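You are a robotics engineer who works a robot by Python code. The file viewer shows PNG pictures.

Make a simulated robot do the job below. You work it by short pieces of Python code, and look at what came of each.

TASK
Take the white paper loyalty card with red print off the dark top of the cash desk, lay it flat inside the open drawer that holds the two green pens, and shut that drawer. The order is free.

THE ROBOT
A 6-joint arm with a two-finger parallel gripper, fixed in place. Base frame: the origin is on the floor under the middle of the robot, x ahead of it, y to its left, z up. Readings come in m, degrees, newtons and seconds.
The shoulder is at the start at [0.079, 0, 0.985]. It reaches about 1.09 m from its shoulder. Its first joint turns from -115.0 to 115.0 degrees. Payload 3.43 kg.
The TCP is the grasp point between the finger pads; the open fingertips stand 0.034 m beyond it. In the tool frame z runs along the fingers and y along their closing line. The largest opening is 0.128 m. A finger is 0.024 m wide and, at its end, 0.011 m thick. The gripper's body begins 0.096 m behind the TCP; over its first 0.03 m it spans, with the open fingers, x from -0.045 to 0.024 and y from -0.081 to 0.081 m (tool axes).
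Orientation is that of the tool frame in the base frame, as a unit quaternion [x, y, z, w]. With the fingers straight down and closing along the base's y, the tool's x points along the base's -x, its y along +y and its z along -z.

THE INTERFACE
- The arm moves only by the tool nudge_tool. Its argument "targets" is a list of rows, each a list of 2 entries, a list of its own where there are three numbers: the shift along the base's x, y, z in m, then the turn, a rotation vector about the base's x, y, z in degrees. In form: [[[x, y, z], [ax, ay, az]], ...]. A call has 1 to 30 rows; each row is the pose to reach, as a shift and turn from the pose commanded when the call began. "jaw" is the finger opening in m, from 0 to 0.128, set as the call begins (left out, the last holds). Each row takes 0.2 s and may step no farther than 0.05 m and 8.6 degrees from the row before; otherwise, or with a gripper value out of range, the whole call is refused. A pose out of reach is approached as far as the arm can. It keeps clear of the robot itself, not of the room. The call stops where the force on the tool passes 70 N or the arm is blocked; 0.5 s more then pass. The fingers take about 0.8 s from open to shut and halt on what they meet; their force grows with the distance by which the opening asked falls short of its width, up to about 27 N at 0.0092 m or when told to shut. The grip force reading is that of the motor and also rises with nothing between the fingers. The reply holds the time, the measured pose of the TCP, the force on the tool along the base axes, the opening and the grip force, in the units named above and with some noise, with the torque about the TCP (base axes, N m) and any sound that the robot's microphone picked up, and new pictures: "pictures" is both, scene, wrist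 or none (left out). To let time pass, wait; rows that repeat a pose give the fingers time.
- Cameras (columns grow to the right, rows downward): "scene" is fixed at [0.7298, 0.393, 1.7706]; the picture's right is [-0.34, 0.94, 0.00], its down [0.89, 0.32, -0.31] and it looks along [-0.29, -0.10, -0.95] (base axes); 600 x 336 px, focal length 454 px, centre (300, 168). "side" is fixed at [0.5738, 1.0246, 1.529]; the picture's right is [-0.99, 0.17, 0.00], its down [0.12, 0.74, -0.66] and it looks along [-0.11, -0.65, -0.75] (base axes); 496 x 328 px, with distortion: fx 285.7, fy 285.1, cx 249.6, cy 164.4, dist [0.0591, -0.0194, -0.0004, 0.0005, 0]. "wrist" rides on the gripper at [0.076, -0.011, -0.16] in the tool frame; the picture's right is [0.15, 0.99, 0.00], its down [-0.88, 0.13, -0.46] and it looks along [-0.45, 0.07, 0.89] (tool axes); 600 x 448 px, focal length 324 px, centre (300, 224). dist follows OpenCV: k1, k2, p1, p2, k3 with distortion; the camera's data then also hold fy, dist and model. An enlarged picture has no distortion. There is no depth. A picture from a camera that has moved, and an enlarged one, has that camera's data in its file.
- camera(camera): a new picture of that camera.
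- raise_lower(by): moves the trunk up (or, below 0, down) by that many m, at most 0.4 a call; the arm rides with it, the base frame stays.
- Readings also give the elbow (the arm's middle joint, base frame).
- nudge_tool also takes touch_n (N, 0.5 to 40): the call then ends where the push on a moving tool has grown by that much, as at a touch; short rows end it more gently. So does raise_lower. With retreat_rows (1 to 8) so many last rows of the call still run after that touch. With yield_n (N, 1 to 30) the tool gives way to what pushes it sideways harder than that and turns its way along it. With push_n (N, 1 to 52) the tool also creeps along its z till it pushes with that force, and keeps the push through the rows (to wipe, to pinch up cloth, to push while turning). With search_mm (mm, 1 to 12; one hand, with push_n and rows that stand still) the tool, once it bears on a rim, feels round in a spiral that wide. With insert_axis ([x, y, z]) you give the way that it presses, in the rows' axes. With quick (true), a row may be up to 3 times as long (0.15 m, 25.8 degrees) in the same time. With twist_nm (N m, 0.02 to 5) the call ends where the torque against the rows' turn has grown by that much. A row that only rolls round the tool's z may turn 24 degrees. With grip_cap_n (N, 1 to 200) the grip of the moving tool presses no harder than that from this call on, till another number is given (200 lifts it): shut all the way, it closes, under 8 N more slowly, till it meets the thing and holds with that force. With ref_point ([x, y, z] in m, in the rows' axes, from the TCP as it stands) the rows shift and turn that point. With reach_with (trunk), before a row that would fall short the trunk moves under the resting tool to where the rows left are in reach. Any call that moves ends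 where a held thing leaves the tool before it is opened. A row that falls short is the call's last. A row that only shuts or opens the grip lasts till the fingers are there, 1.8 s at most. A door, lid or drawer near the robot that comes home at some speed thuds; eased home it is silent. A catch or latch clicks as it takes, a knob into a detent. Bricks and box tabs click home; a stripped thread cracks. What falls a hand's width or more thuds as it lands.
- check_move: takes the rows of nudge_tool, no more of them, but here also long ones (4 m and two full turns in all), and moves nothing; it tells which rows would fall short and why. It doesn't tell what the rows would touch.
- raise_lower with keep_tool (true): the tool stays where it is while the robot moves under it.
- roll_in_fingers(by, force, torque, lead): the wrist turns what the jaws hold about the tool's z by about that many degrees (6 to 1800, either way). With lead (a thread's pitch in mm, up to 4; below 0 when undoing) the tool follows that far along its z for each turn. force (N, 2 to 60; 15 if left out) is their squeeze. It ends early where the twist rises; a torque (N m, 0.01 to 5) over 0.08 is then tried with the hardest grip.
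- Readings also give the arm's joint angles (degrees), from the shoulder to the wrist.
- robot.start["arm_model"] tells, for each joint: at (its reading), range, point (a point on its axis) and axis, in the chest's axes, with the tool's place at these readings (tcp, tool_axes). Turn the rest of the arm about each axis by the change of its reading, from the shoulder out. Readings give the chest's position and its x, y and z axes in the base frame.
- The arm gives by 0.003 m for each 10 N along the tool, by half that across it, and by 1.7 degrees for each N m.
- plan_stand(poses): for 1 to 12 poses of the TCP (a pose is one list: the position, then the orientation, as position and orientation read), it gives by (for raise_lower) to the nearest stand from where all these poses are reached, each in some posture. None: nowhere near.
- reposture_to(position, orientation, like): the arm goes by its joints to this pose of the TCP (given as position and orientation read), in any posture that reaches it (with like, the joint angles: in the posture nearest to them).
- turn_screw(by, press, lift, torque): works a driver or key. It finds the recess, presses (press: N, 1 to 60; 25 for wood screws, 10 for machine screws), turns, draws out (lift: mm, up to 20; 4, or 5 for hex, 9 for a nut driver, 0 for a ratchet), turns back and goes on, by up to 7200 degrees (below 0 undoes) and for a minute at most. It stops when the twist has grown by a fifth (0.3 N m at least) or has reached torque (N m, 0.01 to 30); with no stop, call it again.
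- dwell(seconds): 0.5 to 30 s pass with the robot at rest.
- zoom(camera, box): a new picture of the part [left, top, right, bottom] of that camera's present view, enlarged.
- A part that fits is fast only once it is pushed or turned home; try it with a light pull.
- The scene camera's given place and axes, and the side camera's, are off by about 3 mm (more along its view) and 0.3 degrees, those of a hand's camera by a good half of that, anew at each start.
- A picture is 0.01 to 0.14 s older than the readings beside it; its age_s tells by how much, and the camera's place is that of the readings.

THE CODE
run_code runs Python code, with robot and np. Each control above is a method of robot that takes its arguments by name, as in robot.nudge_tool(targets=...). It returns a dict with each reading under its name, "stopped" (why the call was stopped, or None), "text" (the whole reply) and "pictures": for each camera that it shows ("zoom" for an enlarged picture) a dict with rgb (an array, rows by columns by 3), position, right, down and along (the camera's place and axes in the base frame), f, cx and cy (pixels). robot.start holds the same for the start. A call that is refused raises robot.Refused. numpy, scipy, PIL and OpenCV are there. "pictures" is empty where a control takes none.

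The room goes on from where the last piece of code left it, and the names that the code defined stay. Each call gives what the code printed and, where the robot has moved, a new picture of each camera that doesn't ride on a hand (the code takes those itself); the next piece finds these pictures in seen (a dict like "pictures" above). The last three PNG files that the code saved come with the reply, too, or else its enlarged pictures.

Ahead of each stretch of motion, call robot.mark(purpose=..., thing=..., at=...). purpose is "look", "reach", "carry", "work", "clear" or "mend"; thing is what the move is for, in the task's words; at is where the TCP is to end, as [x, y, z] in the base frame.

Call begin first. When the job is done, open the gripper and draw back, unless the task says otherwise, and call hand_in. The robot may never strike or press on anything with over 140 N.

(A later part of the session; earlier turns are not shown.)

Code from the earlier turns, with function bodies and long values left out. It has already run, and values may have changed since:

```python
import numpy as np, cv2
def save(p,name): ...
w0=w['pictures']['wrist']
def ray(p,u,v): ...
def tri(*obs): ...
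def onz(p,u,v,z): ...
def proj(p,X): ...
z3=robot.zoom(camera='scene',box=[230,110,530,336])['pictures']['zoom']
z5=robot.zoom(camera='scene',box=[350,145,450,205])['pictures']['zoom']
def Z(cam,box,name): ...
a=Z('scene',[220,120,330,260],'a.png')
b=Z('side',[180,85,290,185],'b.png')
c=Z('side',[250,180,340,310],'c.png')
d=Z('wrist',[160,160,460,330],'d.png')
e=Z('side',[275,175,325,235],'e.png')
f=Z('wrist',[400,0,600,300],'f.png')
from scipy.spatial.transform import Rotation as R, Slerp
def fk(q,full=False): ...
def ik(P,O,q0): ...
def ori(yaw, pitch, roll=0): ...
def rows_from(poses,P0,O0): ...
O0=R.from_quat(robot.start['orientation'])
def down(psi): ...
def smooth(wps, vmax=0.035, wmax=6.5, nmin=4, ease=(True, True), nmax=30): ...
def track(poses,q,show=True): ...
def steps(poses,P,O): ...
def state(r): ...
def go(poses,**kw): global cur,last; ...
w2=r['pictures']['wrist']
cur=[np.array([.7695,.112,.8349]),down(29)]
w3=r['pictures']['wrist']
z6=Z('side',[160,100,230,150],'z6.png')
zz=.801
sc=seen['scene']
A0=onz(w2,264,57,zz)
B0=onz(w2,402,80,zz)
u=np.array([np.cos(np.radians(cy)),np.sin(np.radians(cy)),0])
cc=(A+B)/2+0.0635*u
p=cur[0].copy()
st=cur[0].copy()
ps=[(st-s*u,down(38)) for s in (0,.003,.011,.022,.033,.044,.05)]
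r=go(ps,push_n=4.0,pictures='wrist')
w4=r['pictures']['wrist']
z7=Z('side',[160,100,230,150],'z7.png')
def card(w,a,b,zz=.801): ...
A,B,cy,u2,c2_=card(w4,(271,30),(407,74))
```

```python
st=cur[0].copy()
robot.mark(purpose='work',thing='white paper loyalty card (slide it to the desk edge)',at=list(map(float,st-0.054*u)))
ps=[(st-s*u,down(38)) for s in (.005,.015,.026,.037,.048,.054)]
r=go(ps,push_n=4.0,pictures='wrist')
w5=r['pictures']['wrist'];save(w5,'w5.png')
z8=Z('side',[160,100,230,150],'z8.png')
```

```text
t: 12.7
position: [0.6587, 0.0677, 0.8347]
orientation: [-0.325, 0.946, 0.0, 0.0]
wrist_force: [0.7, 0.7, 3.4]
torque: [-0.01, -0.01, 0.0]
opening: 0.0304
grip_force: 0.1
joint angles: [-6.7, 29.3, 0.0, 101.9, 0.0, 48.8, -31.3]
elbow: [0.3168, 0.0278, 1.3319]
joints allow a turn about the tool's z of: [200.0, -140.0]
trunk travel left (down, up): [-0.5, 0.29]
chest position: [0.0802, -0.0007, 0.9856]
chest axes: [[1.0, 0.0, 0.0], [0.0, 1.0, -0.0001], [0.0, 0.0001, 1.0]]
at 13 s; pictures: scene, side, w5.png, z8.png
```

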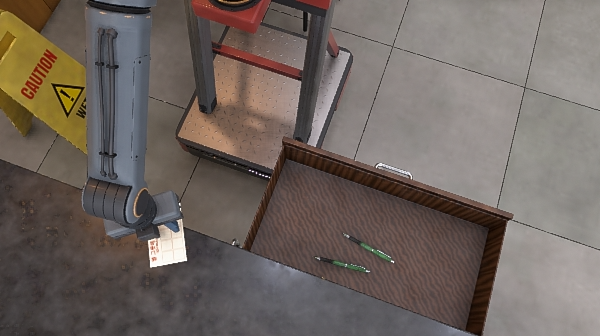

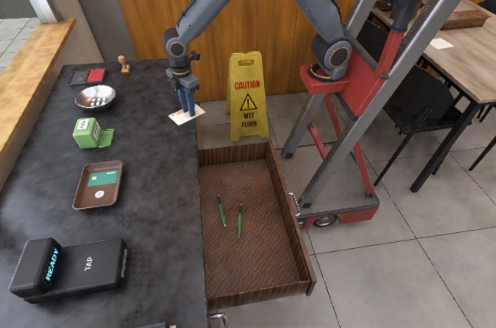

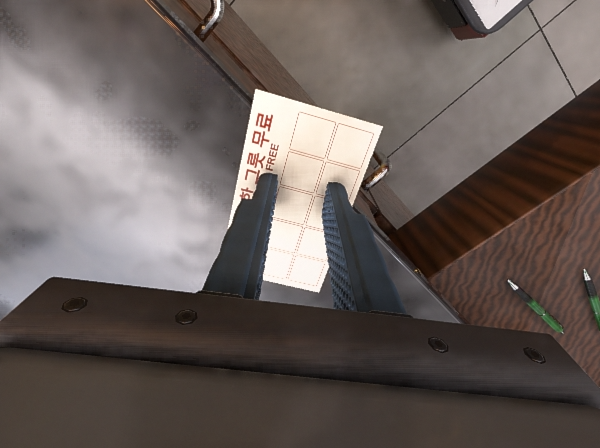

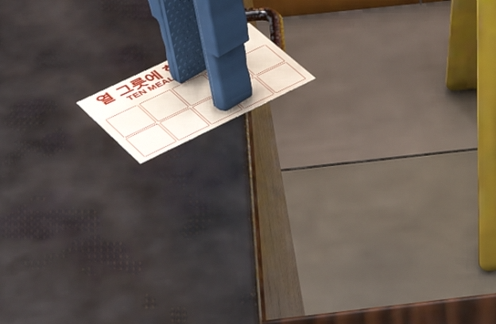

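```python
A,B,cy,u,cc=card(w5,(255,89),(383,126));n=np.array([-u[1],u[0],0])
print('side',onz(z8,76,103,zz),onz(z8,140,164,zz),onz(z8,316,77,zz))
print('edge',onz(w5,146,0,zz),onz(w5,250,103,zz),onz(w5,400,256,zz),onz(w5,462,322,zz))
yaw=32.0;ut=np.array([np.cos(np.radians(yaw)),np.sin(np.radians(yaw)),0])
base=(A+B)/2+0.014*n
dep=(0.6295-base[0])/u[0];tip=base+dep*u;print('depth',dep,tip)
pinch=tip-0.034*ut;pinch[2]=.8020
pre=pinch-(dep+0.016)*ut
sl=Slerp([0,1],R.concatenate([down(38),ori(yaw,0)]))
p=cur[0].copy()
wps=[tuple(cur),(p+[-.002,-.001,.016],sl(.02)),(p+[-.016,-.008,.034],sl(.12)),(np.array([.583,.035,.874]),sl(.5)),(pre-0.006*ut+[0,0,.030],sl(.86)),(pre,sl(1))]
ps=smooth(wps,wmax=7.2,ease=(True,True));print(len(ps),steps(ps,*cur))
qs=track(ps+[(pinch,ori(yaw,0))],np.array(last['joint angles']))
def fingerpts(p,o,jaw):
    L=[[x,s*y,z] for x in(-.012,.012) for s in(-1,1) for y,z in((jaw/2,.034),(jaw/2+.011,.034),(jaw/2+.018,.0),(jaw/2+.022,-.09))]
    return p+o.apply(L)
for p_,o_ in ps:
    F=fingerpts(p_,o_,.03);al=(F-(A+B)/2)@u
    over=F[al>-0.005]
    print('lowest finger point over card', over[:,2].min().round(3) if len(over) else None,'max along',al.max().round(3))
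print(robot.check_move(targets=rows_from(ps+[(pinch,ori(yaw,0))],*cur))['text'])
```

```text
[0.634 0.007 0.801] [0.595 0.071 0.801] 0.07553238639323068 31.086746021385366 centre [0.668 0.072 0.801]
side [0.742 0.077 0.801] [0.703 0.142 0.801] [0.594 0.076 0.801]
edge [ 0.643 -0.058  0.801] [0.641 0.01  0.801] [0.64  0.151 0.801] [0.641 0.236 0.801]
depth 0.02644653883556442 [0.629 0.065 0.801]
21 [np.float64(0.011950212321950128), np.float64(7.5214771455274745)]
[0.658 0.067 0.843] [ -6.  28. 102.   1.  49. -32.] dq 1.0 0.0
[0.656 0.066 0.854] [ -5.  27. 103.   4.  50. -33.] dq 2.7 0.0
[0.65  0.063 0.864] [ -3.  25. 104.   9.  49. -35.] dq 5.3 0.0
[0.641 0.059 0.869] [ -0.  23. 108.  17.  47. -39.] dq 8.2 0.0
[0.632 0.055 0.871] [  2.  21. 111.  26.  46. -44.] dq 8.7 0.0
[0.622 0.051 0.872] [  5.  20. 114.  35.  45. -50.] dq 8.9 0.0
[0.612 0.047 0.873] [  8.  19. 118.  44.  45. -55.] dq 8.9 0.0
[0.602 0.043 0.873] [ 11.  18. 121.  53.  45. -61.] dq 8.7 0.0
[0.594 0.04  0.874] [ 14.  18. 125.  61.  47. -67.] dq 8.4 0.0
[0.586 0.037 0.874] [ 16.  18. 128.  69.  49. -72.] dq 7.9 0.0
[0.581 0.034 0.874] [ 18.  18. 130.  76.  51. -77.] dq 7.4 0.0
[0.576 0.031 0.871] [ 21.  20. 133.  83.  54. -81.] dq 7.2 0.0
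[0.571 0.028 0.865] [ 22.  22. 136.  90.  58. -86.] dq 6.8 0.0
[0.566 0.025 0.858] [ 24.  24. 138.  97.  63. -90.] dq 6.3 0.0
[0.563 0.023 0.85 ] [ 25.  28. 140. 102.  68. -94.] dq 5.8 0.0
[0.56  0.021 0.841] [ 26.  32. 142. 108.  74. -97.] dq 5.7 0.0
[0.56  0.021 0.832] [ 26.  37. 143. 113.  80. -99.] dq 6.3 0.0
[0.561 0.022 0.821] [  25.   42.  143.  118.   87. -101.] dq 6.9 0.0
[0.562 0.023 0.811] [  23.   46.  143.  122.   92. -101.] dq 5.7 0.0
[0.564 0.024 0.805] [  22.   49.  143.  124.   96. -101.] dq 3.7 0.0
[0.565 0.024 0.802] [  22.   50.  143.  126.   98. -101.] dq 1.6 0.0
[0.601 0.047 0.802] [ 16.  50. 139. 132.  96. -97.] dq 6.5 0.0
lowest finger point over card 0.808 max along 0.068
lowest finger point over card 0.819 max along 0.065
lowest finger point over card 0.827 max along 0.059
lowest finger point over card 0.83 max along 0.052
lowest finger point over card 0.829 max along 0.046
lowest finger point over card 0.829 max along 0.039
lowest finger point over card 0.829 max along 0.032
lowest finger point over card 0.837 max along 0.024
lowest finger point over card 0.838 max along 0.018
lowest finger point over card 0.838 max along 0.012
lowest finger point over card 0.846 max along 0.007
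lowest finger point over card 0.867 max along 0.003
lowest finger point over card 0.874 max along -0.002
lowest finger point over card None max along -0.007
lowest finger point over card None max along -0.011
lowest finger point over card None max along -0.015
lowest finger point over card None max along -0.017
lowest finger point over card None max along -0.017
lowest finger point over card None max along -0.017
lowest finger point over card None max along -0.016
lowest finger point over card None max along -0.016
every row is in reach
at 13 s; pictures: scene, side
```

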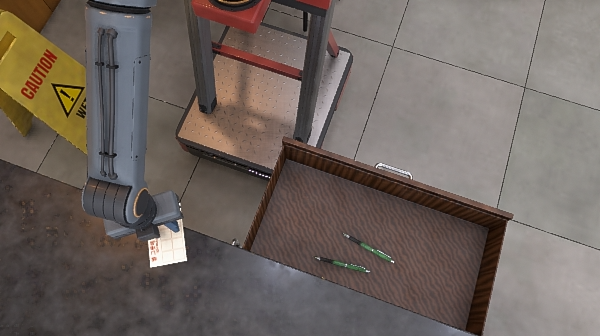

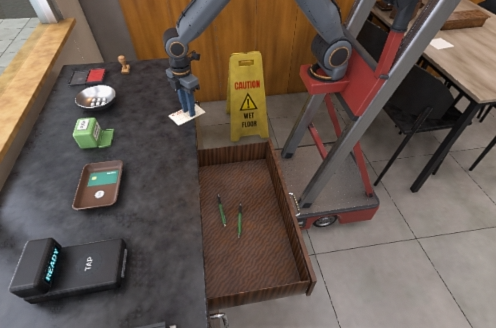

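```python
yaw=31.5;ut=np.array([np.cos(np.radians(yaw)),np.sin(np.radians(yaw)),0])
base=(A+B)/2+0.017*n
dep=(0.6295-base[0])/u[0];tip=base+dep*u;print('depth',dep,tip)
pinch=tip-0.034*ut;pinch[2]=.8020
pre=pinch-(dep+0.015)*ut
sl=Slerp([0,1],R.concatenate([down(38),ori(yaw,0)]))
p=cur[0].copy()
wps=[tuple(cur),(p+[-.002,-.001,.016],sl(.02)),(p+[-.016,-.008,.032],sl(.12)),(np.array([.582,.036,.870]),sl(.5)),(pre-0.005*ut+[0,0,.030],sl(.86)),(pre,sl(1))]
ps=smooth(wps,wmax=7.2);print(len(ps),steps(ps,*cur))
ck=robot.check_move(targets=rows_from(ps+[(pinch,ori(yaw,0))],*cur))['text'];print(ck)
if 'every row' in ck:
    robot.mark(purpose='reach',thing='white paper loyalty card (overhanging end)',at=list(map(float,pinch)))
    r=go(ps,pictures='wrist')
    w6=r['pictures']['wrist'];save(w6,'w6.png')
    z9=Z('side',[160,85,260,160],'z9.png')
    z10=Z('scene',[100,170,220,280],'z10.png')
```

```text
depth 0.02825530815527473 [0.629 0.068 0.801]
21 [np.float64(0.011593942108598695), np.float64(7.535897475183805)]
every row is in reach
t: 17.3
position: [0.5639, 0.0278, 0.8009]
orientation: [0.345, 0.618, 0.618, 0.342]
wrist_force: [-0.3, 0.3, 0.8]
torque: [0.0, 0.01, -0.01]
opening: 0.0304
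grip_force: 0.0
joint angles: [21.1, 50.7, 0.0, 143.0, 126.2, 98.2, -100.8]
elbow: [0.407, -0.1273, 1.2191]
joints allow a turn about the tool's z of: [270.0, -70.0]
trunk travel left (down, up): [-0.5, 0.29]
chest position: [0.0802, -0.0008, 0.9856]
chest axes: [[1.0, 0.0, 0.0], [0.0, 1.0, 0.0], [0.0, 0.0, 1.0]]
at 17 s; pictures: scene, side, w6.png, z9.png, z10.png
```

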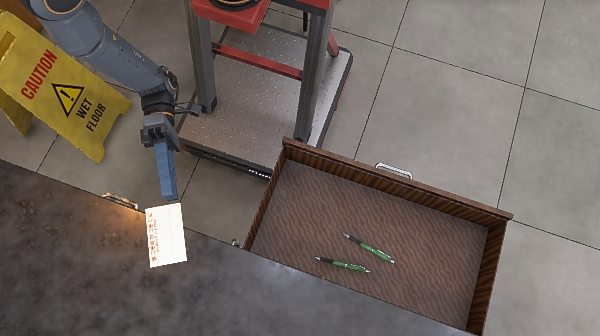

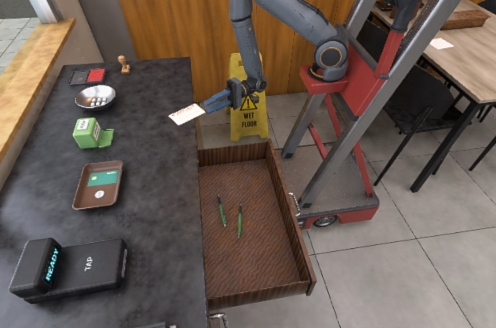

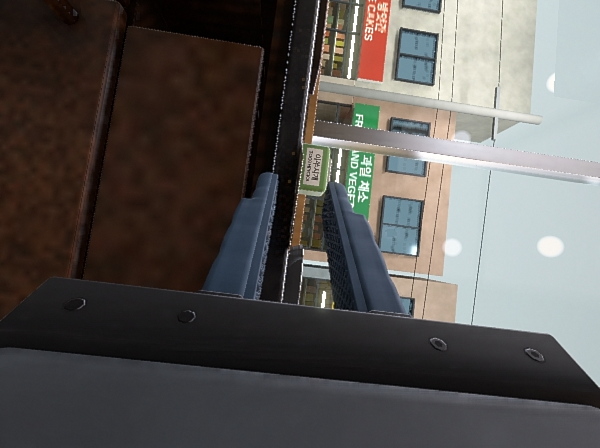

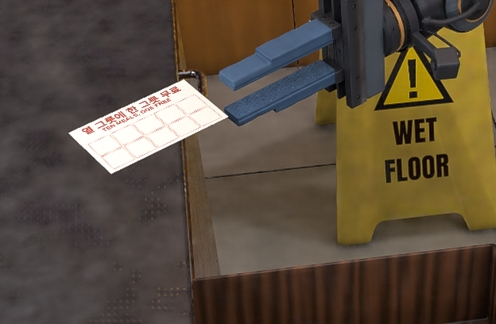

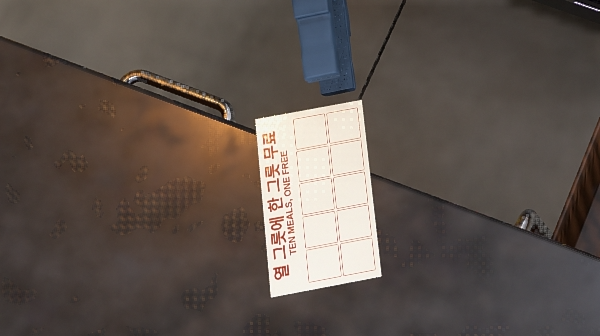

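```python
y2=Z('wrist',[240,130,380,270],'y2.png')
P,O=state(last);print(O.as_matrix())
for X in (A,B,base,tip): print(X,proj(y2,X))
def ontool(Pt): return P+O.apply(Pt)
print('scene tips',[proj(z10,ontool([x,y,.034])) for y in(.026,-.015) for x in(-.012,.012)])
print('side tips',[proj(z9,ontool([x,y,.034])) for y in(.026,-.015) for x in(-.012,.012)])
print('wrist tips',[proj(y2,ontool([x,y,.034])) for y in(.0152,-.0152) for x in(-.012,.012)])
print('scene card',onz(z10,255,118,.801),onz(z10,362,100,.801),'edge',onz(z10,255,132,.801),onz(z10,372,174,.801))
```

```text
[[-0.528  0.004  0.849]
 [ 0.849 -0.002  0.528]
 [ 0.004  1.    -0.002]]
[0.634 0.007 0.801] [231.55  386.508]
[0.595 0.071 0.801] [278.783  73.21 ]
[0.605 0.053 0.801] [264.39  168.681]
[0.629 0.068 0.801] [264.374 129.666]
scene tips [array([311.711,  74.557]), array([345.765,  67.669]), array([327.936,  88.535]), array([360.655,  81.892])]
side tips [array([216.922,  68.275]), array([231.837,  79.738]), array([222.232, 103.415]), array([236.817, 114.938])]
wrist tips [array([327.507, 257.093]), array([348.613, 147.531]), array([181.753, 237.46 ]), array([195.281, 125.691])]
scene card [0.639 0.001 0.801] [0.6   0.068 0.801] edge [0.648 0.006 0.801] [0.647 0.097 0.801]
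at 17 s; pictures: y2.png
```

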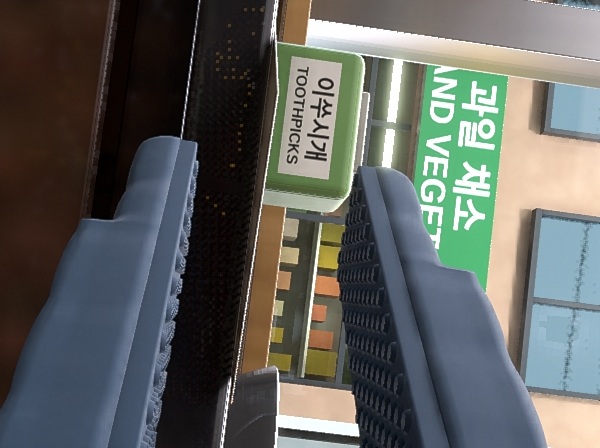

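```python
pinch2=pinch+0.001*ut
robot.mark(purpose='reach',thing='white paper loyalty card (overhanging end)',at=list(map(float,pinch2)))
ps=smooth([tuple(cur),(pinch2,ori(yaw,0))],vmax=0.014)
print(len(ps))
r=go(ps)
r=go([(pinch2,ori(yaw,0))],jaw=0.0,pictures='wrist')
w7=r['pictures']['wrist'];save(w7,'w7.png')
z11=Z('side',[160,85,260,160],'z11.png')
z12=Z('scene',[100,170,220,280],'z12.png')
```

```text
7
t: 19.0
position: [0.6028, 0.0514, 0.8002]
orientation: [0.345, 0.618, 0.618, 0.342]
wrist_force: [-0.1, -0.3, 0.4]
torque: [0.01, -0.01, -0.04]
opening: 0.0304
grip_force: 0.1
joint angles: [14.6, 50.3, 0.0, 139.1, 133.1, 96.5, -96.7]
elbow: [0.4177, -0.0887, 1.2241]
joints allow a turn about the tool's z of: [260.0, -70.0]
trunk travel left (down, up): [-0.5, 0.29]
chest position: [0.0803, -0.0008, 0.9855]
chest axes: [[1.0, 0.0, -0.0001], [0.0, 1.0, 0.0], [0.0001, 0.0, 1.0]]
t: 19.8
position: [0.6027, 0.0513, 0.8002]
orientation: [0.346, 0.617, 0.618, 0.344]
wrist_force: [-0.4, 0.0, 0.2]
mean force: [-0.46, -0.29, 0.11]
torque: [-0.02, -0.03, -0.01]
opening: 0.0
grip_force: 23.9
joint angles: [14.4, 50.3, 0.0, 139.3, 133.6, 96.7, -96.7]
elbow: [0.4149, -0.088, 1.2197]
joints allow a turn about the tool's z of: [260.0, -70.0]
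trunk travel left (down, up): [-0.5, 0.29]
chest position: [0.0803, -0.0008, 0.9855]
chest axes: [[1.0, 0.0, 0.0], [0.0, 1.0, 0.0], [0.0, 0.0, 1.0]]
at 20 s; pictures: scene, side, w7.png, z11.png, z12.png
```

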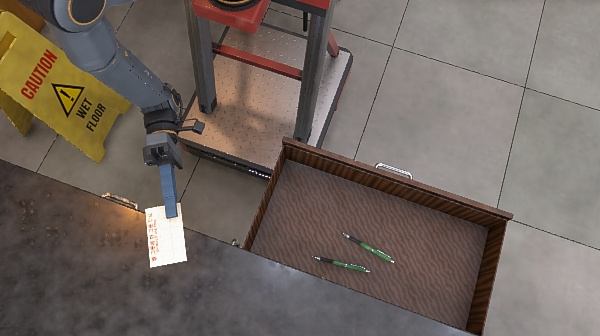

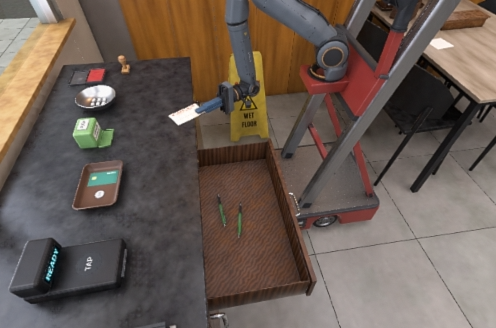

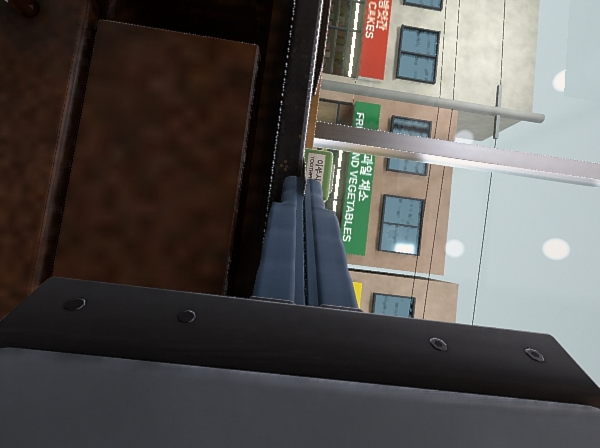

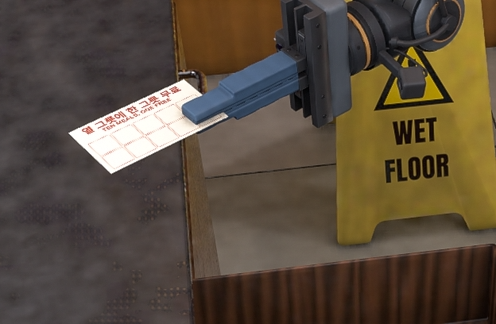

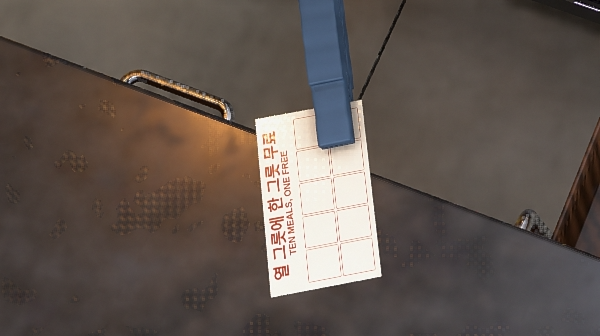

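```python
np.set_printoptions(precision=4,suppress=True)
Pg,Og=state(last)
corners=np.array([A,B,B+.1265*u,A+.1265*u]);corners[:,2]=.8005
CT=Og.inv().apply(corners-Pg);print('card in tool',CT)
def shifted(p,dv): q=dict(p);q['position']=p['position']+dv;return q
dS=np.mean([corners[i]-onz(z12,*uv,.8005) for i,uv in enumerate([(255,118),(362,100),(382,276),(271,298)])],0)
dD=np.mean([corners[i]-onz(z11,*uv,.8005) for i,uv in ((0,(163,79)),(2,(112,175)),(3,(68,134)))],0)
print(dS,dD)
SC=lambda p:shifted(p,dS);SD=lambda p:shifted(p,dD)
print('pen1 tip',tri((f,467,298),(w3,514,264),(w4,531,247),(w5,507,279)),tri((f,467,298),(SC(z3),200,219)),tri((SC(z3),200,219),(SD(c),53,36)))
print('pen1 end',tri((f,594,305),(SC(z3),284,240),(SD(c),72,116)))
print('pen2 tip',tri((f,546,235),(SC(a),461,272),(SD(c),111,56)))
print('pen2 end',tri((SC(z3),321,226),(SD(c),107,144)))
print('front top -y outer',tri((f,484,6),(SC(a),318,39),(SD(b),361,171)))
print('front bottom -y outer',onz(f,403,25,.64))
print('floor corner',tri((SC(a),326,93),(SD(b),347,238)))
print('front top +y outer',tri((SC(z3),499,155),(SD(c),301,252)))
print('floor +y front (scene)',onz(SC(z3),461,176,.648),'floor +y back',onz(SC(z3),429,326,.648))
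print('handle',tri((SC(z5),178,112),(SD(e),207,101)),tri((SC(z5),358,168),(SD(e),245,208)))
print('cam body',tri((SC(Z('scene',[130,80,230,170],'k1.png')),300,168),(SD(z11),410,80)) if 0 else '')
k1=Z('scene',[120,70,230,180],'k1.png');k2=Z('scene',[400,170,540,336],'k2.png')
```

```text
card in tool [[-0.0543  0.0005  0.0029]
 [ 0.0213  0.0002  0.0036]
 [ 0.0201  0.0003  0.1301]
 [-0.0554  0.0005  0.1294]]
[-0.006   0.0047  0.    ] [-0.0063 -0.0038  0.    ]
pen1 tip (array([0.5877, 0.3791, 0.657 ]), [0.0005378168283136388, 0.0005752611125134905, 0.0005117122854686278, 0.0006433087913374551]) (array([0.5892, 0.3818, 0.6539]), [0.0001881752495035567, 0.00018817524950330705]) (array([0.5851, 0.381 , 0.6512]), [0.004014985934723806, 0.004014985934723884])
pen1 end (array([0.5727, 0.5207, 0.6571]), [0.0022809183114270177, 0.0024410183783365185, 0.004622691064493915])
pen2 tip (array([0.5071, 0.431 , 0.654 ]), [0.0033161891607264827, 0.002482561246511259, 0.005694720493540134])
pen2 end (array([0.5301, 0.57  , 0.6552]), [0.0030341195963387822, 0.00303411959633882])
front top -y outer (array([0.3543, 0.2207, 0.7572]), [0.0018337226767212026, 0.0020406796273304663, 0.0035268245940784835])
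front bottom -y outer [0.3554 0.221  0.64  ]
floor corner (array([0.3691, 0.2306, 0.6494]), [0.0038738610649702936, 0.003873861064970293])
front top +y outer (array([0.3518, 0.7798, 0.7576]), [0.0035198907628888735, 0.003519890762888802])
floor +y front (scene) [0.3727 0.7687 0.648 ] floor +y back [0.6226 0.774  0.648 ]
handle (array([0.3225, 0.4595, 0.7011]), [0.003894569708261774, 0.0038945697082617284]) (array([0.3203, 0.5416, 0.7002]), [0.003647998661083335, 0.0036479986610831803])
cam body
at 20 s; pictures: k1.png, k2.png
```

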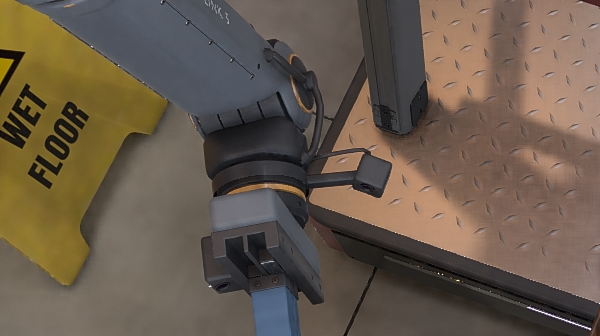

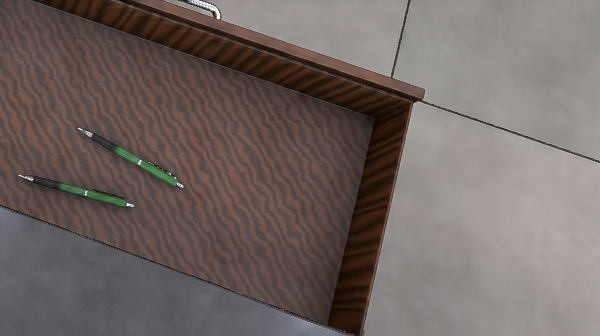

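```python
TH=38
Ol=ori(90,TH);far=np.array([.478,.742,.653]);lay=far-Ol.apply([0,0,.13]);print(lay)
hov=lay+[0,-.004,.028]
p=cur[0].copy()
wps=[tuple(cur),(p+[-.004,-.001,.018],ori(32,0)),(p+[-.022,.025,.06],ori(36,1)),(np.array([.535,.27,.888]),ori(58,12)),(np.array([.49,.52,.85]),ori(83,30)),(np.array([.479,.615,.795]),ori(89,37)),(hov,Ol)]
ps=smooth(wps,vmax=0.04);print(len(ps),steps(ps,*cur))
qs=track(ps+[(lay,Ol)],np.array(last['joint angles']))
BODY=np.array([[x,y,z] for x in(-.045,.024) for y in(-.081,.081) for z in(-.096,-.14)]+[[.096,y,z] for y in(-.03,.01) for z in(-.15,-.19)]+[[x,y,-.25] for x in(-.06,.06) for y in(-.06,.06)])
for p_,o_ in ps+[(lay,Ol)]:
    Bp=p_+o_.apply(BODY);Cp=p_+o_.apply(CT)
    i=Bp[:,2].argmin();print('body low',Bp[i],'xrange',Bp[:,0].min().round(3),Bp[:,0].max().round(3),'card low',Cp[:,2].min().round(3),'card xmax',Cp[:,0].max().round(3))
print(robot.check_move(targets=rows_from(ps+[(lay,Ol)],*cur))['text'])
```

```text
[0.478  0.6396 0.733 ]
20 [np.float64(0.044225333972819456), np.float64(5.252828510817812)]
[0.5998 0.05   0.8101] [ 15.  48. 140. 133.  96. -96.] dq 1.8 0.0
[0.5947 0.0511 0.8285] [ 15.  45. 142. 132.  95. -95.] dq 3.3 0.0
[0.5834 0.0676 0.8561] [ 14.  40. 145. 131.  92. -93.] dq 5.5 0.0
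[0.572  0.0953 0.8687] [ 12.  36. 146. 130.  90. -92.] dq 3.5 0.0
[0.5623 0.1308 0.8766] [  8.  33. 147. 129.  86. -90.] dq 4.1 0.0
[0.5535 0.1719 0.8824] [  2.  30. 147. 130.  82. -88.] dq 5.4 0.0
[0.5454 0.2152 0.8862] [ -4.  28. 147. 131.  78. -86.] dq 5.8 0.0
[0.5375 0.2574 0.8879] [ -9.  26. 145. 131.  73. -83.] dq 5.6 0.0
[0.5296 0.2967 0.8874] [-14.  25. 143. 130.  68. -80.] dq 5.0 0.0
[0.5217 0.3364 0.8847] [-19.  24. 140. 129.  63. -77.] dq 4.9 0.0
[0.514  0.3764 0.88  ] [-24.  25. 137. 127.  59. -75.] dq 4.7 0.0
[0.5067 0.4161 0.8736] [-28.  26. 133. 125.  54. -71.] dq 4.5 0.0
[0.4999 0.4553 0.8658] [-32.  27. 129. 123.  50. -68.] dq 4.4 0.0
[0.4938 0.4934 0.8569] [-36.  29. 124. 119.  46. -63.] dq 4.8 0.0
[0.4886 0.5304 0.8468] [-39.  32. 119. 115.  41. -58.] dq 5.2 0.0
[0.4837 0.568  0.8301] [-43.  35. 113. 110.  38. -53.] dq 5.6 0.0
[0.48   0.6021 0.8071] [-45.  39. 108. 107.  35. -49.] dq 5.5 0.0
[0.4786 0.6222 0.786 ] [-47.  42. 104. 106.  34. -48.] dq 3.5 0.0
[0.4781 0.632  0.7686] [-47.  45. 102. 106.  34. -49.] dq 2.4 0.0
[0.478  0.6356 0.761 ] [-48.  46. 101. 106.  34. -49.] dq 1.0 0.0
[0.478  0.6396 0.733 ] [-48.  49. 100. 109.  34. -52.] dq 3.4 0.0
body low [ 0.4681 -0.0031  0.7291] xrange 0.356 0.542 card low 0.81 card xmax 0.739
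body low [ 0.5377 -0.0384  0.7476] xrange 0.351 0.538 card low 0.829 card xmax 0.734
body low [ 0.5295 -0.0246  0.7762] xrange 0.343 0.531 card low 0.855 card xmax 0.721
body low [0.48   0.0521 0.791 ] xrange 0.338 0.528 card low 0.864 card xmax 0.707
body low [0.472  0.0792 0.8022] xrange 0.336 0.527 card low 0.868 card xmax 0.694
body low [0.4656 0.1114 0.812 ] xrange 0.337 0.528 card low 0.869 card xmax 0.681
body low [0.4607 0.1456 0.8203] xrange 0.34 0.53 card low 0.867 card xmax 0.668
body low [0.4569 0.1789 0.827 ] xrange 0.346 0.532 card low 0.863 card xmax 0.654
body low [0.5145 0.1765 0.8317] xrange 0.353 0.533 card low 0.857 card xmax 0.639
body low [0.5148 0.2131 0.8343] xrange 0.355 0.534 card low 0.848 card xmax 0.624
body low [0.5154 0.2507 0.8351] xrange 0.358 0.534 card low 0.837 card xmax 0.608
body low [0.5162 0.2889 0.8345] xrange 0.362 0.533 card low 0.825 card xmax 0.594
body low [0.5173 0.3272 0.8327] xrange 0.366 0.532 card low 0.811 card xmax 0.58
body low [0.5186 0.3651 0.8301] xrange 0.37 0.531 card low 0.796 card xmax 0.567
body low [0.4514 0.4097 0.8266] xrange 0.374 0.529 card low 0.78 card xmax 0.556
body low [0.4519 0.4449 0.8163] xrange 0.377 0.533 card low 0.758 card xmax 0.546
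body low [0.4524 0.4775 0.7985] xrange 0.379 0.535 card low 0.73 card xmax 0.538
body low [0.5221 0.4962 0.7798] xrange 0.381 0.537 card low 0.707 card xmax 0.535
body low [0.4537 0.5066 0.7635] xrange 0.382 0.538 card low 0.689 card xmax 0.534
body low [0.523  0.51   0.7563] xrange 0.382 0.538 card low 0.681 card xmax 0.533
body low [0.523  0.514  0.7283] xrange 0.382 0.538 card low 0.653 card xmax 0.533
every row is in reach
at 20 s; pictures: scene, side
```

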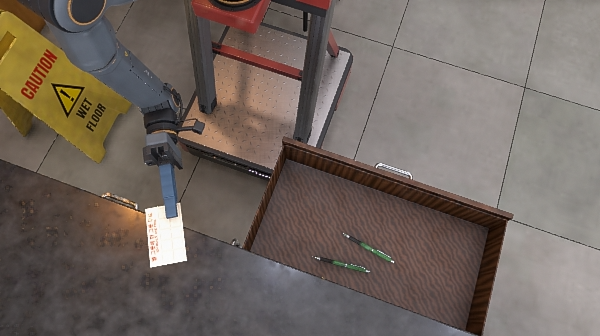

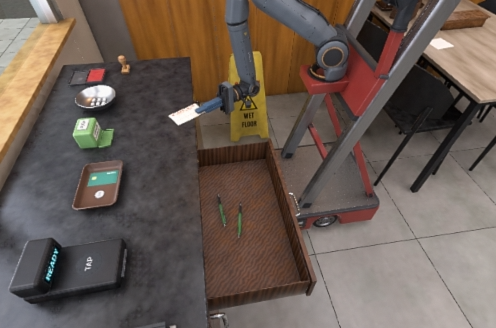

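```python
wps=[tuple(cur),(p+[-.002,0,.018],ori(32,0)),(p+[-.006,.028,.058],ori(37,1)),(np.array([.563,.27,.885]),ori(60,13)),(np.array([.502,.52,.848]),ori(83,30)),(np.array([.481,.615,.795]),ori(89,37)),(hov,Ol)]
ps=smooth(wps,vmax=0.039);print(len(ps),steps(ps,*cur))
qs=np.array(track(ps,np.array(last['joint angles']),show=False));print(qs.max(0))
ck=robot.check_move(targets=rows_from(ps+[(lay,Ol)],*cur))['text'];print(ck)
if 'every row' in ck and qs[:,3].max()<145.5:
    robot.mark(purpose='carry',thing='white paper loyalty card (into the open drawer)',at=list(map(float,lay)))
    r=go(ps,pictures='wrist')
    w8=r['pictures']['wrist'];save(w8,'w8.png')
    z13=Z('side',[190,170,330,310],'z13.png')
    z14=Z('scene',[340,170,540,336],'z14.png')
```

```text
21 [np.float64(0.04097829981547902), np.float64(5.075374411987312)]
[ 15.0173  48.5264   0.     142.834  133.2589  96.0702 -47.9232]
every row is in reach
t: 24.5
position: [0.4788, 0.6352, 0.7602]
orientation: [0.001, 0.899, 0.438, -0.001]
wrist_force: [-0.8, -0.6, -0.1]
torque: [-0.02, 0.0, 0.01]
opening: 0.0
grip_force: 24.0
joint angles: [-47.5, 46.2, 0.0, 101.0, 106.2, 33.7, -48.4]
elbow: [0.3049, 0.2438, 1.2462]
joints allow a turn about the tool's z of: [220.0, -120.0]
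trunk travel left (down, up): [-0.5, 0.29]
chest position: [0.0803, -0.0006, 0.9856]
chest axes: [[1.0, 0.0, 0.0], [0.0, 1.0, -0.0002], [0.0, 0.0002, 1.0]]
at 24 s; pictures: scene, side, w8.png, z13.png, z14.png
```

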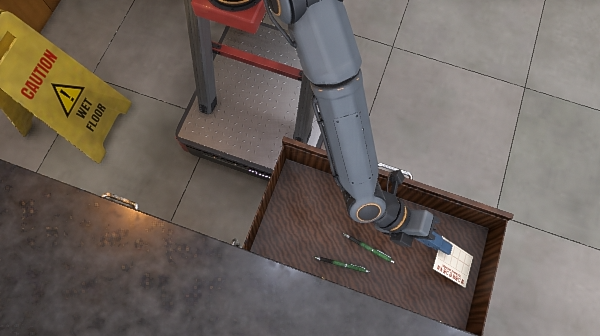

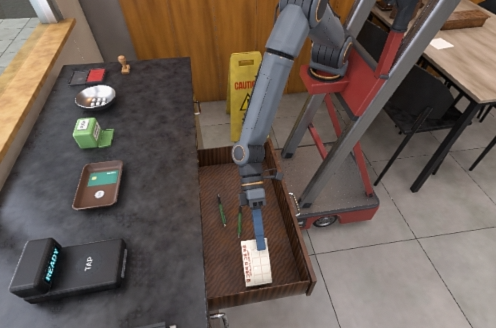

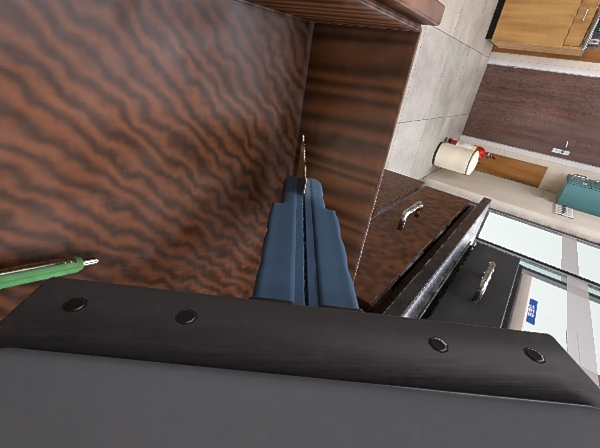

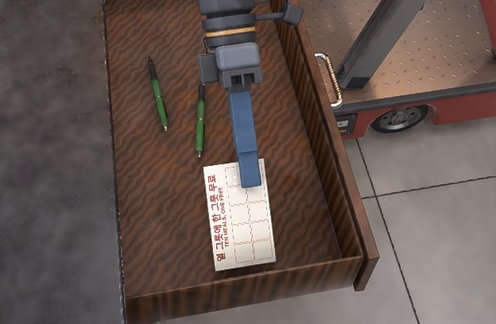

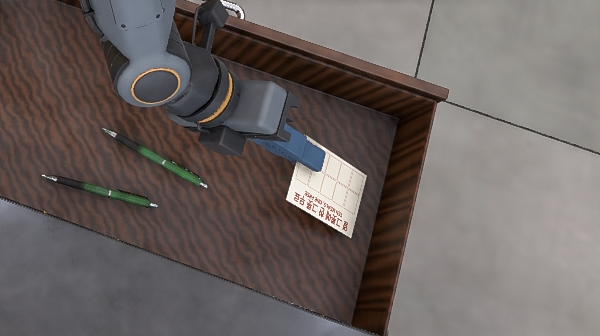

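```python
P,O=state(last);Cw=P+O.apply(CT);print(Cw)
obsS=[(286,198),(306,135),(367,176),(351,238)];obsD=[(204,166),(264,159),(275,261),(216,271)]
dS2=np.mean([Cw[i]-onz(z14,*obsS[i],Cw[i,2]) for i in (0,2,3)],0);dD2=np.mean([Cw[i]-onz(z13,*obsD[i],Cw[i,2]) for i in range(4)],0);print(dS2,dD2)
for i in range(4): print(tri((shifted(z14,dS2),*obsS[i]),(shifted(z13,dD2),*obsD[i])))
print('wrist far corner',proj(w8,Cw[2]))
y3=Z('wrist',[40,220,140,300],'y3.png');y4=Z('wrist',[260,0,460,150],'y4.png')
print('pen end',tri((w8,99,260),(shifted(z14,dS2),207,186)),tri((w8,99,260),(shifted(z13,dD2),199,158)),tri((shifted(z14,dS2),207,186),(shifted(z13,dD2),199,158)))
print('floor corner',tri((w8,313,22),(shifted(z14,dS2),398,119)))
print('front top',tri((w8,445,5),(shifted(z14,dS2),449,89)))
```

```text
[[0.5331 0.6377 0.7587]
 [0.4575 0.6382 0.7582]
 [0.4586 0.7378 0.6803]
 [0.5341 0.7373 0.6807]]
[-0.0084  0.0038 -0.    ] [-0.0012 -0.0036  0.    ]
(array([0.5319, 0.6368, 0.7602]), [0.0004205578747232794, 0.0004205578747232532])
(array([0.4574, 0.64  , 0.7599]), [0.0004788694629749423, 0.0004788694629750012])
(array([0.46  , 0.7382, 0.6811]), [0.00015010619734363192, 0.0001501061973434642])
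(array([0.5345, 0.7375, 0.6798]), [0.00024348739142056772, 0.0002434873914206754])
wrist far corner [302.9322 132.8188]
pen end (array([0.5308, 0.5697, 0.6598]), [0.0010493876613203992, 0.001049387661320704]) (array([0.5323, 0.5718, 0.6571]), [0.0002497995445205965, 0.00024979954452055146]) (array([0.531 , 0.5698, 0.6533]), [0.0010138630647150632, 0.0010138630647150697])
floor corner (array([0.3722, 0.7669, 0.6526]), [0.00022324923301700493, 0.00022324923301707476])
front top (array([0.353 , 0.7784, 0.7573]), [0.0006007714203692233, 0.0006007714203693987])
at 24 s; pictures: y3.png, y4.png
```

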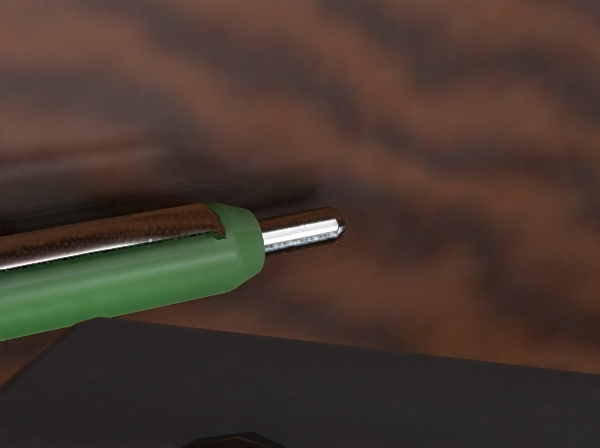

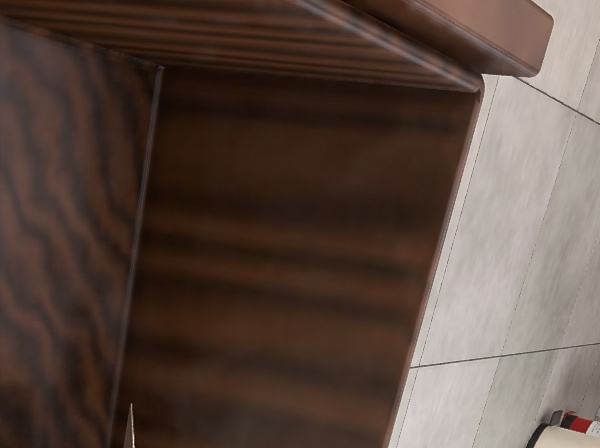

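```python
lay=cur[0]+[0,.004,-.0265]
robot.mark(purpose='carry',thing='white paper loyalty card (lay it flat in the drawer)',at=list(map(float,lay)))
r=go([(cur[0]+(lay-cur[0])*s,Ol) for s in(.15,.45,.75,.93,1)])
P,O=state(r);Cw=P+O.apply(CT);print(Cw)
off=cur[0]-P
FL=.652;fy=Cw[2:,1].mean();J=0.024
def Lpose(dy,h,th):
    o=ori(90,th);return (np.array([P[0],fy+dy,FL+h])-o.apply([0,-J/2,.034])+off,o)
if abs(r['wrist_force'][2])<3:
    r=go([(lay,Ol)],jaw=J,pictures='wrist')
    w9=r['pictures']['wrist'];save(w9,'w9.png')
    z15=Z('side',[190,170,330,310],'z15.png')
```

```text
t: 25.8
position: [0.4795, 0.6404, 0.7331]
orientation: [0.001, 0.899, 0.438, -0.001]
wrist_force: [0.2, 0.2, 0.6]
torque: [-0.01, 0.01, -0.01]
opening: 0.0
grip_force: 24.2
joint angles: [-47.9, 49.4, 0.0, 99.7, 109.3, 34.1, -51.8]
elbow: [0.3103, 0.2562, 1.2269]
joints allow a turn about the tool's z of: [220.0, -120.0]
trunk travel left (down, up): [-0.5, 0.29]
chest position: [0.0803, -0.0006, 0.9855]
chest axes: [[1.0, 0.0, -0.0001], [0.0, 1.0, -0.0002], [0.0001, 0.0002, 1.0]]
[[0.5338 0.6429 0.7316]
 [0.4582 0.6434 0.7311]
 [0.4593 0.743  0.6532]
 [0.5348 0.7425 0.6536]]
t: 26.6
position: [0.4795, 0.6405, 0.733]
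orientation: [0.001, 0.899, 0.438, -0.001]
wrist_force: [-0.5, -0.2, 0.7]
mean force: [0.03, -0.05, 0.3]
torque: [0.01, 0.0, -0.01]
opening: 0.0238
grip_force: 0.1
joint angles: [-47.9, 49.4, 0.0, 99.7, 109.3, 34.1, -51.8]
elbow: [0.3111, 0.2573, 1.2279]
joints allow a turn about the tool's z of: [220.0, -120.0]
trunk travel left (down, up): [-0.5, 0.29]
chest position: [0.0803, -0.0007, 0.9855]
chest axes: [[1.0, 0.0, 0.0], [0.0, 1.0, -0.0001], [0.0, 0.0001, 1.0]]
at 27 s; pictures: scene, side, w9.png, z15.png
```

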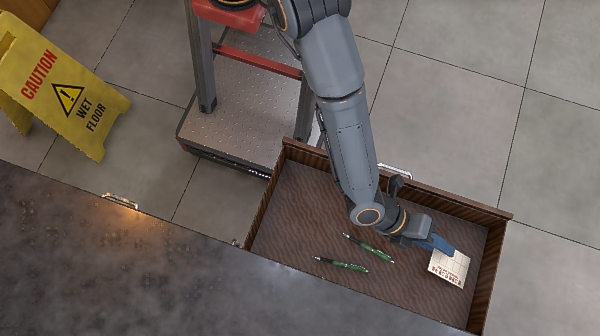

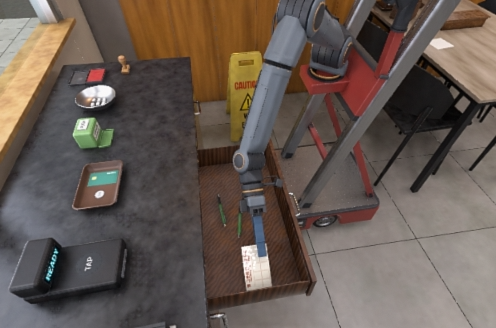

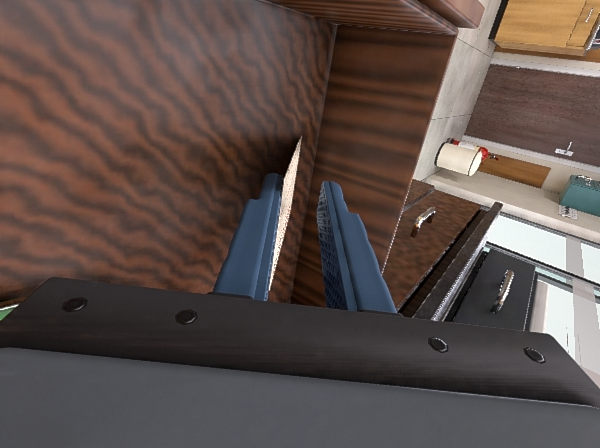

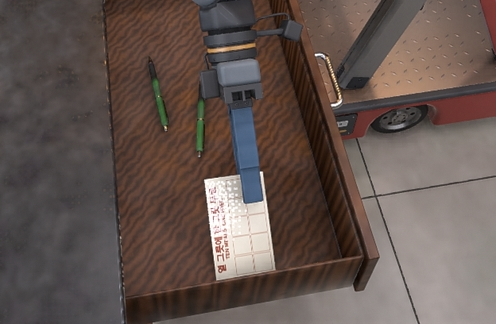

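```python
wps=[tuple(cur),Lpose(-.099,.029,41),Lpose(-.112,.0145,45),Lpose(-.128,.0125,49),Lpose(-.143,.0135,52)]
ps=smooth(wps,vmax=0.0095,wmax=3);print(len(ps),steps(ps,*cur))
for p_,o_ in ps:
    F=fingerpts(p_-off,o_,J);Bp=p_+o_.apply(BODY);print(F[:,2].min().round(4),Bp[:8,2].min().round(3),Bp[8:12,2].min().round(3))
ck=robot.check_move(targets=rows_from(ps,*cur))['text'];print(ck)
if 'every row' in ck:
    robot.mark(purpose='carry',thing='white paper loyalty card (let it down flat in the drawer)',at=list(map(float,ps[-1][0])))
    r=go(ps,pictures='wrist')
    w10=r['pictures']['wrist'];save(w10,'w10.png')
    z16=Z('side',[190,170,330,310],'z16.png')
    z17=Z('scene',[340,170,540,336],'z17.png')
```

```text
11 [np.float64(0.009243232752026128), np.float64(2.5555758971744402)]
0.6925 0.729 0.802
0.6888 0.726 0.8
0.6831 0.722 0.796
0.6758 0.717 0.791
0.6678 0.713 0.787
0.66 0.71 0.784
0.6579 0.714 0.788
0.6573 0.719 0.793
0.6577 0.723 0.797
0.6584 0.726 0.8
0.6587 0.727 0.801
every row is in reach
t: 29.1
position: [0.4797, 0.5884, 0.7003]
orientation: [0.001, 0.945, 0.326, 0.001]
wrist_force: [0.3, 0.6, 0.6]
torque: [0.01, 0.0, 0.0]
opening: 0.0238
grip_force: 0.0
joint angles: [-47.3, 47.7, 0.0, 101.5, 88.2, 24.7, -33.9]
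elbow: [0.3074, 0.2479, 1.2385]
joints allow a turn about the tool's z of: [200.0, -140.0]
trunk travel left (down, up): [-0.5, 0.29]
chest position: [0.0802, -0.0006, 0.9856]
chest axes: [[1.0, 0.0, 0.0], [0.0, 1.0, -0.0002], [0.0, 0.0002, 1.0]]
at 29 s; pictures: scene, side, w10.png, z16.png, z17.png
```

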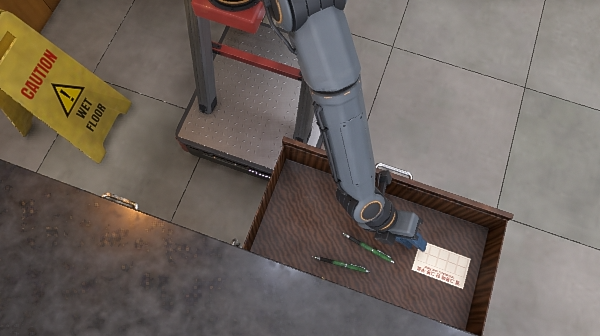

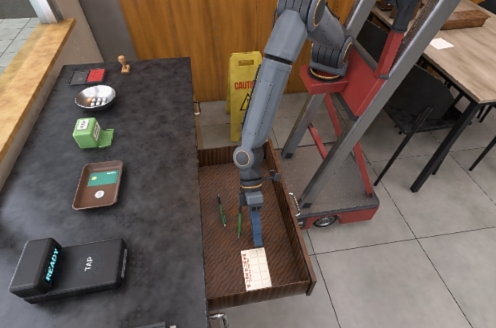

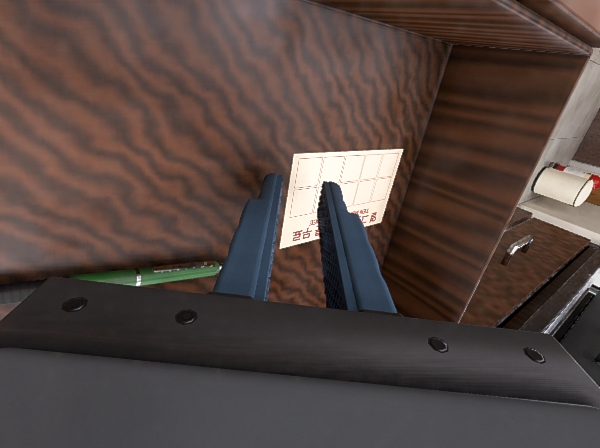

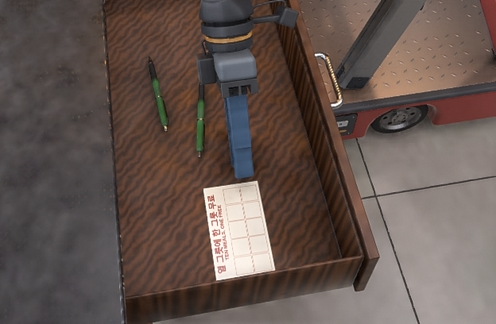

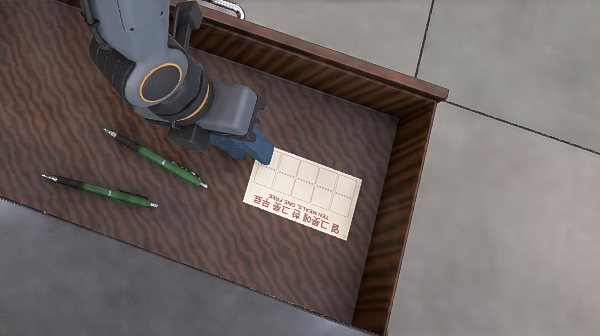

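```python
for s_,d_ in zip([(243,200),(268,146),(362,180),(346,240)],[(203,189),(258,180),(275,271),(217,280)]):
    print(tri((shifted(z17,dS2),*s_),(shifted(z16,dD2),*d_)))
print('left drawer front corner',tri((d,441,166),(w6,264,46)),tri((w0,381,221),(w6,264,46)))
print('left handle',tri((d,150,117),(w5,217,12)))
print('handle',tri((shifted(z5,dS2),178,112),(shifted(e,dD2),207,101)),tri((shifted(z5,dS2),358,168),(shifted(e,dD2),245,208)))
Op=R.from_euler('y',-15,degrees=True)*O0;print(Op.as_matrix())
con=np.array([.3004,.500,.713]);prep=con-[.014,0,0]
p=cur[0].copy();sl=Slerp([0,1],R.concatenate([cur[1],Op]))
wps=[tuple(cur),(p+[0,-.012,.04],sl(.1)),(np.array([.455,.553,.808]),sl(.4)),(np.array([.365,.52,.835]),sl(.75)),(np.array([.288,.503,.80]),sl(.95)),(np.array([.281,.5,.745]),sl(1)),(prep,Op)]
ps=smooth(wps,vmax=0.032);print(len(ps),steps(ps,*cur))
pushp=[(con+[x,0,0],Op) for x in(0,.08,.16,.24,.31)]
qs=track(ps+pushp,np.array(last['joint angles']))
for p_,o_ in ps:
    F=fingerpts(p_,o_,J);Bp=p_+o_.apply(BODY);G=np.r_[F,Bp]
    dx=np.maximum(np.maximum(.353-G[:,0],G[:,0]-.372),0);dz=np.maximum(G[:,2]-.757,0);print(np.hypot(dx,dz).min().round(3),end=' ')
print(robot.check_move(targets=rows_from(ps+pushp,*cur))['text'])
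```

```text
(array([0.5318, 0.6154, 0.6501]), [0.0012339404832264595, 0.0012339404832264586])
(array([0.4595, 0.623 , 0.6655]), [0.0021535036207844392, 0.0021535036207844887])
(array([0.4598, 0.7418, 0.655 ]), [0.0004330072152369078, 0.0004330072152367014])
(array([0.5341, 0.7403, 0.6548]), [0.0005279917302788666, 0.0005279917302786943])
left drawer front corner (array([0.6007, 0.1415, 0.7653]), [0.0018826964119036092, 0.001882696411903615]) (array([0.6076, 0.145 , 0.7645]), [0.0026757134031067968, 0.002675713403106762])
left handle (array([ 0.6316, -0.0605,  0.6785]), [0.0021187077153348105, 0.0021187077153348266])
handle (array([0.324 , 0.4588, 0.7014]), [0.0003036217664765563, 0.0003036217664765494]) (array([0.3216, 0.5408, 0.7002]), [4.967310708891237e-05, 4.967310708879078e-05])
[[-0.9659  0.      0.2588]
 [ 0.      1.      0.    ]
 [-0.2588  0.     -0.9659]]
16 [np.float64(0.03499006371065843), np.float64(5.360509946667869)]
[0.478  0.5857 0.707 ] [-47.  47. 102.  86.  24. -31.] dq 2.7 0.0
[0.478  0.5816 0.7212] [-48.  45. 102.  81.  23. -26.] dq 5.1 0.0
[0.478  0.5748 0.7432] [-48.  42. 103.  71.  22. -16.] dq 10.0 0.0
[0.4723 0.5658 0.7744] [-49.  37. 104.  52.  21.   3.] dq 19.4 0.0
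[0.4602 0.5566 0.8015] [-52.  33. 105.  30.  22.  25.] dq 21.9 0.0
[0.4438 0.5468 0.8157] [-54.  31. 106.  14.  24.  42.] dq 17.1 0.0
[0.4166 0.536  0.8265] [-57.  28. 108.   2.  26.  56.] dq 13.6 0.0
[0.3851 0.5258 0.8335] [-61.  25. 110.  -7.  29.  67.] dq 10.9 0.0
[0.3558 0.5176 0.8344] [-65.  24. 112. -13.  32.  75.] dq 8.6 0.0
[0.3228 0.5105 0.8254] [-69.  24. 114. -18.  34.  83.] dq 8.0 0.0
[0.2953 0.5049 0.8097] [-72.  25. 115. -22.  35.  90.] dq 6.5 0.0
[0.2853 0.5019 0.7894] [-74.  27. 115. -24.  35.  94.] dq 3.9 0.0
[0.2814 0.5002 0.7572] [-75.  31. 115. -27.  33.  97.] dq 3.8 0.0
[0.2819 0.5    0.7334] [-75.  33. 115. -29.  31. 100.] dq 2.7 0.0
[0.2848 0.5    0.7189] [-74.  35. 115. -31.  29. 101.] dq 1.7 0.0
[0.2864 0.5    0.713 ] [-74.  36. 115. -31.  29. 101.] dq 0.7 0.0
[0.3004 0.5    0.713 ] [-73.  36. 114. -31.  29. 100.] dq 1.7 0.0
[0.3804 0.5    0.713 ] [-65.  38. 109. -29.  29.  90.] dq 10.2 0.0
[0.4604 0.5    0.713 ] [-58.  42. 102. -25.  31.  79.] dq 10.5 0.0
[0.5404 0.5    0.713 ] [-52.  46.  93. -22.  33.  69.] dq 10.2 0.0
[0.6104 0.5    0.713 ] [-47.  51.  83. -18.  37.  61.] dq 10.0 0.0
0.051 0.067 0.082 0.089 0.08 0.067 0.048 0.038 0.039 0.038 0.043 0.048 0.051 0.051 0.048 0.046 every row is in reach
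at 29 s; pictures: scene, side
```

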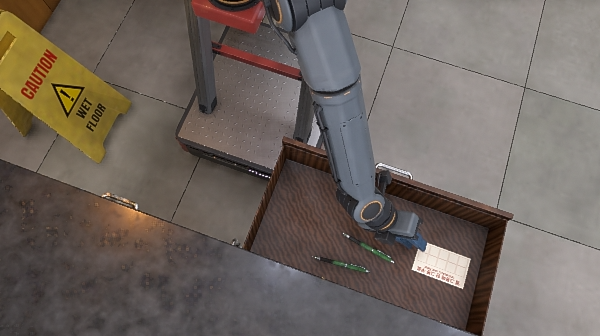

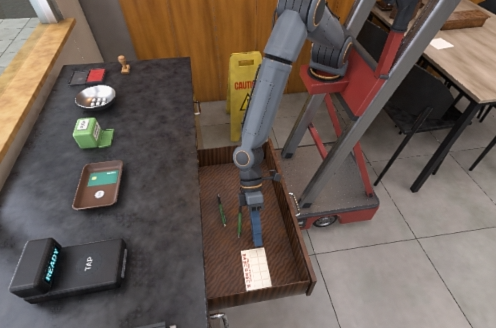

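```python
X,er=tri((w10,293,153),(shifted(z16,dD2),258,180));print(X,er)
X2,er=tri((w10,404,149),(shifted(z16,dD2),275,271));print(X2,er)
ps=smooth(wps,vmax=0.032,wmax=3.4);print(len(ps),steps(ps,*cur))
qs=np.array(track(ps,np.array(last['joint angles']),show=False));print(np.abs(np.diff(qs,axis=0)).max())
ck=robot.check_move(targets=rows_from(ps+pushp,*cur))['text'];print(ck)
if abs(X[2]-X2[2])<.004 and 'every row' in ck:
    robot.mark(purpose='reach',thing='handle of the open drawer',at=list(map(float,prep)))
    r=go(ps,pictures='wrist')
    w11=r['pictures']['wrist'];save(w11,'w11.png')
    z18=Z('side',[250,160,340,240],'z18.png')
    z19=Z('scene',[300,130,530,336],'z19.png')
```

```text
[0.4571 0.6155 0.6516] [0.0017132151039239347, 0.0017132151039239334]
[0.46   0.7409 0.6532] [0.0008572128414736477, 0.0008572128414736306]
18 [np.float64(0.03540152928860665), np.float64(3.383124849173931)]
14.32311932669877
every row is in reach
t: 33.1
position: [0.2878, 0.5017, 0.7111]
orientation: [0.004, 0.992, 0.001, 0.127]
wrist_force: [-0.5, 0.4, -0.4]
torque: [-0.01, -0.02, 0.04]
opening: 0.0238
grip_force: 0.0
joint angles: [-73.9, 36.0, 0.0, 114.7, -30.6, 28.5, 101.1]
elbow: [0.1588, 0.2694, 1.3019]
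joints allow a turn about the tool's z of: [70.0, -270.0]
trunk travel left (down, up): [-0.5, 0.29]
chest position: [0.0802, -0.0006, 0.9855]
chest axes: [[1.0, 0.0, 0.0], [0.0, 1.0, -0.0002], [0.0, 0.0002, 1.0]]
at 33 s; pictures: scene, side, w11.png, z18.png, z19.png
```

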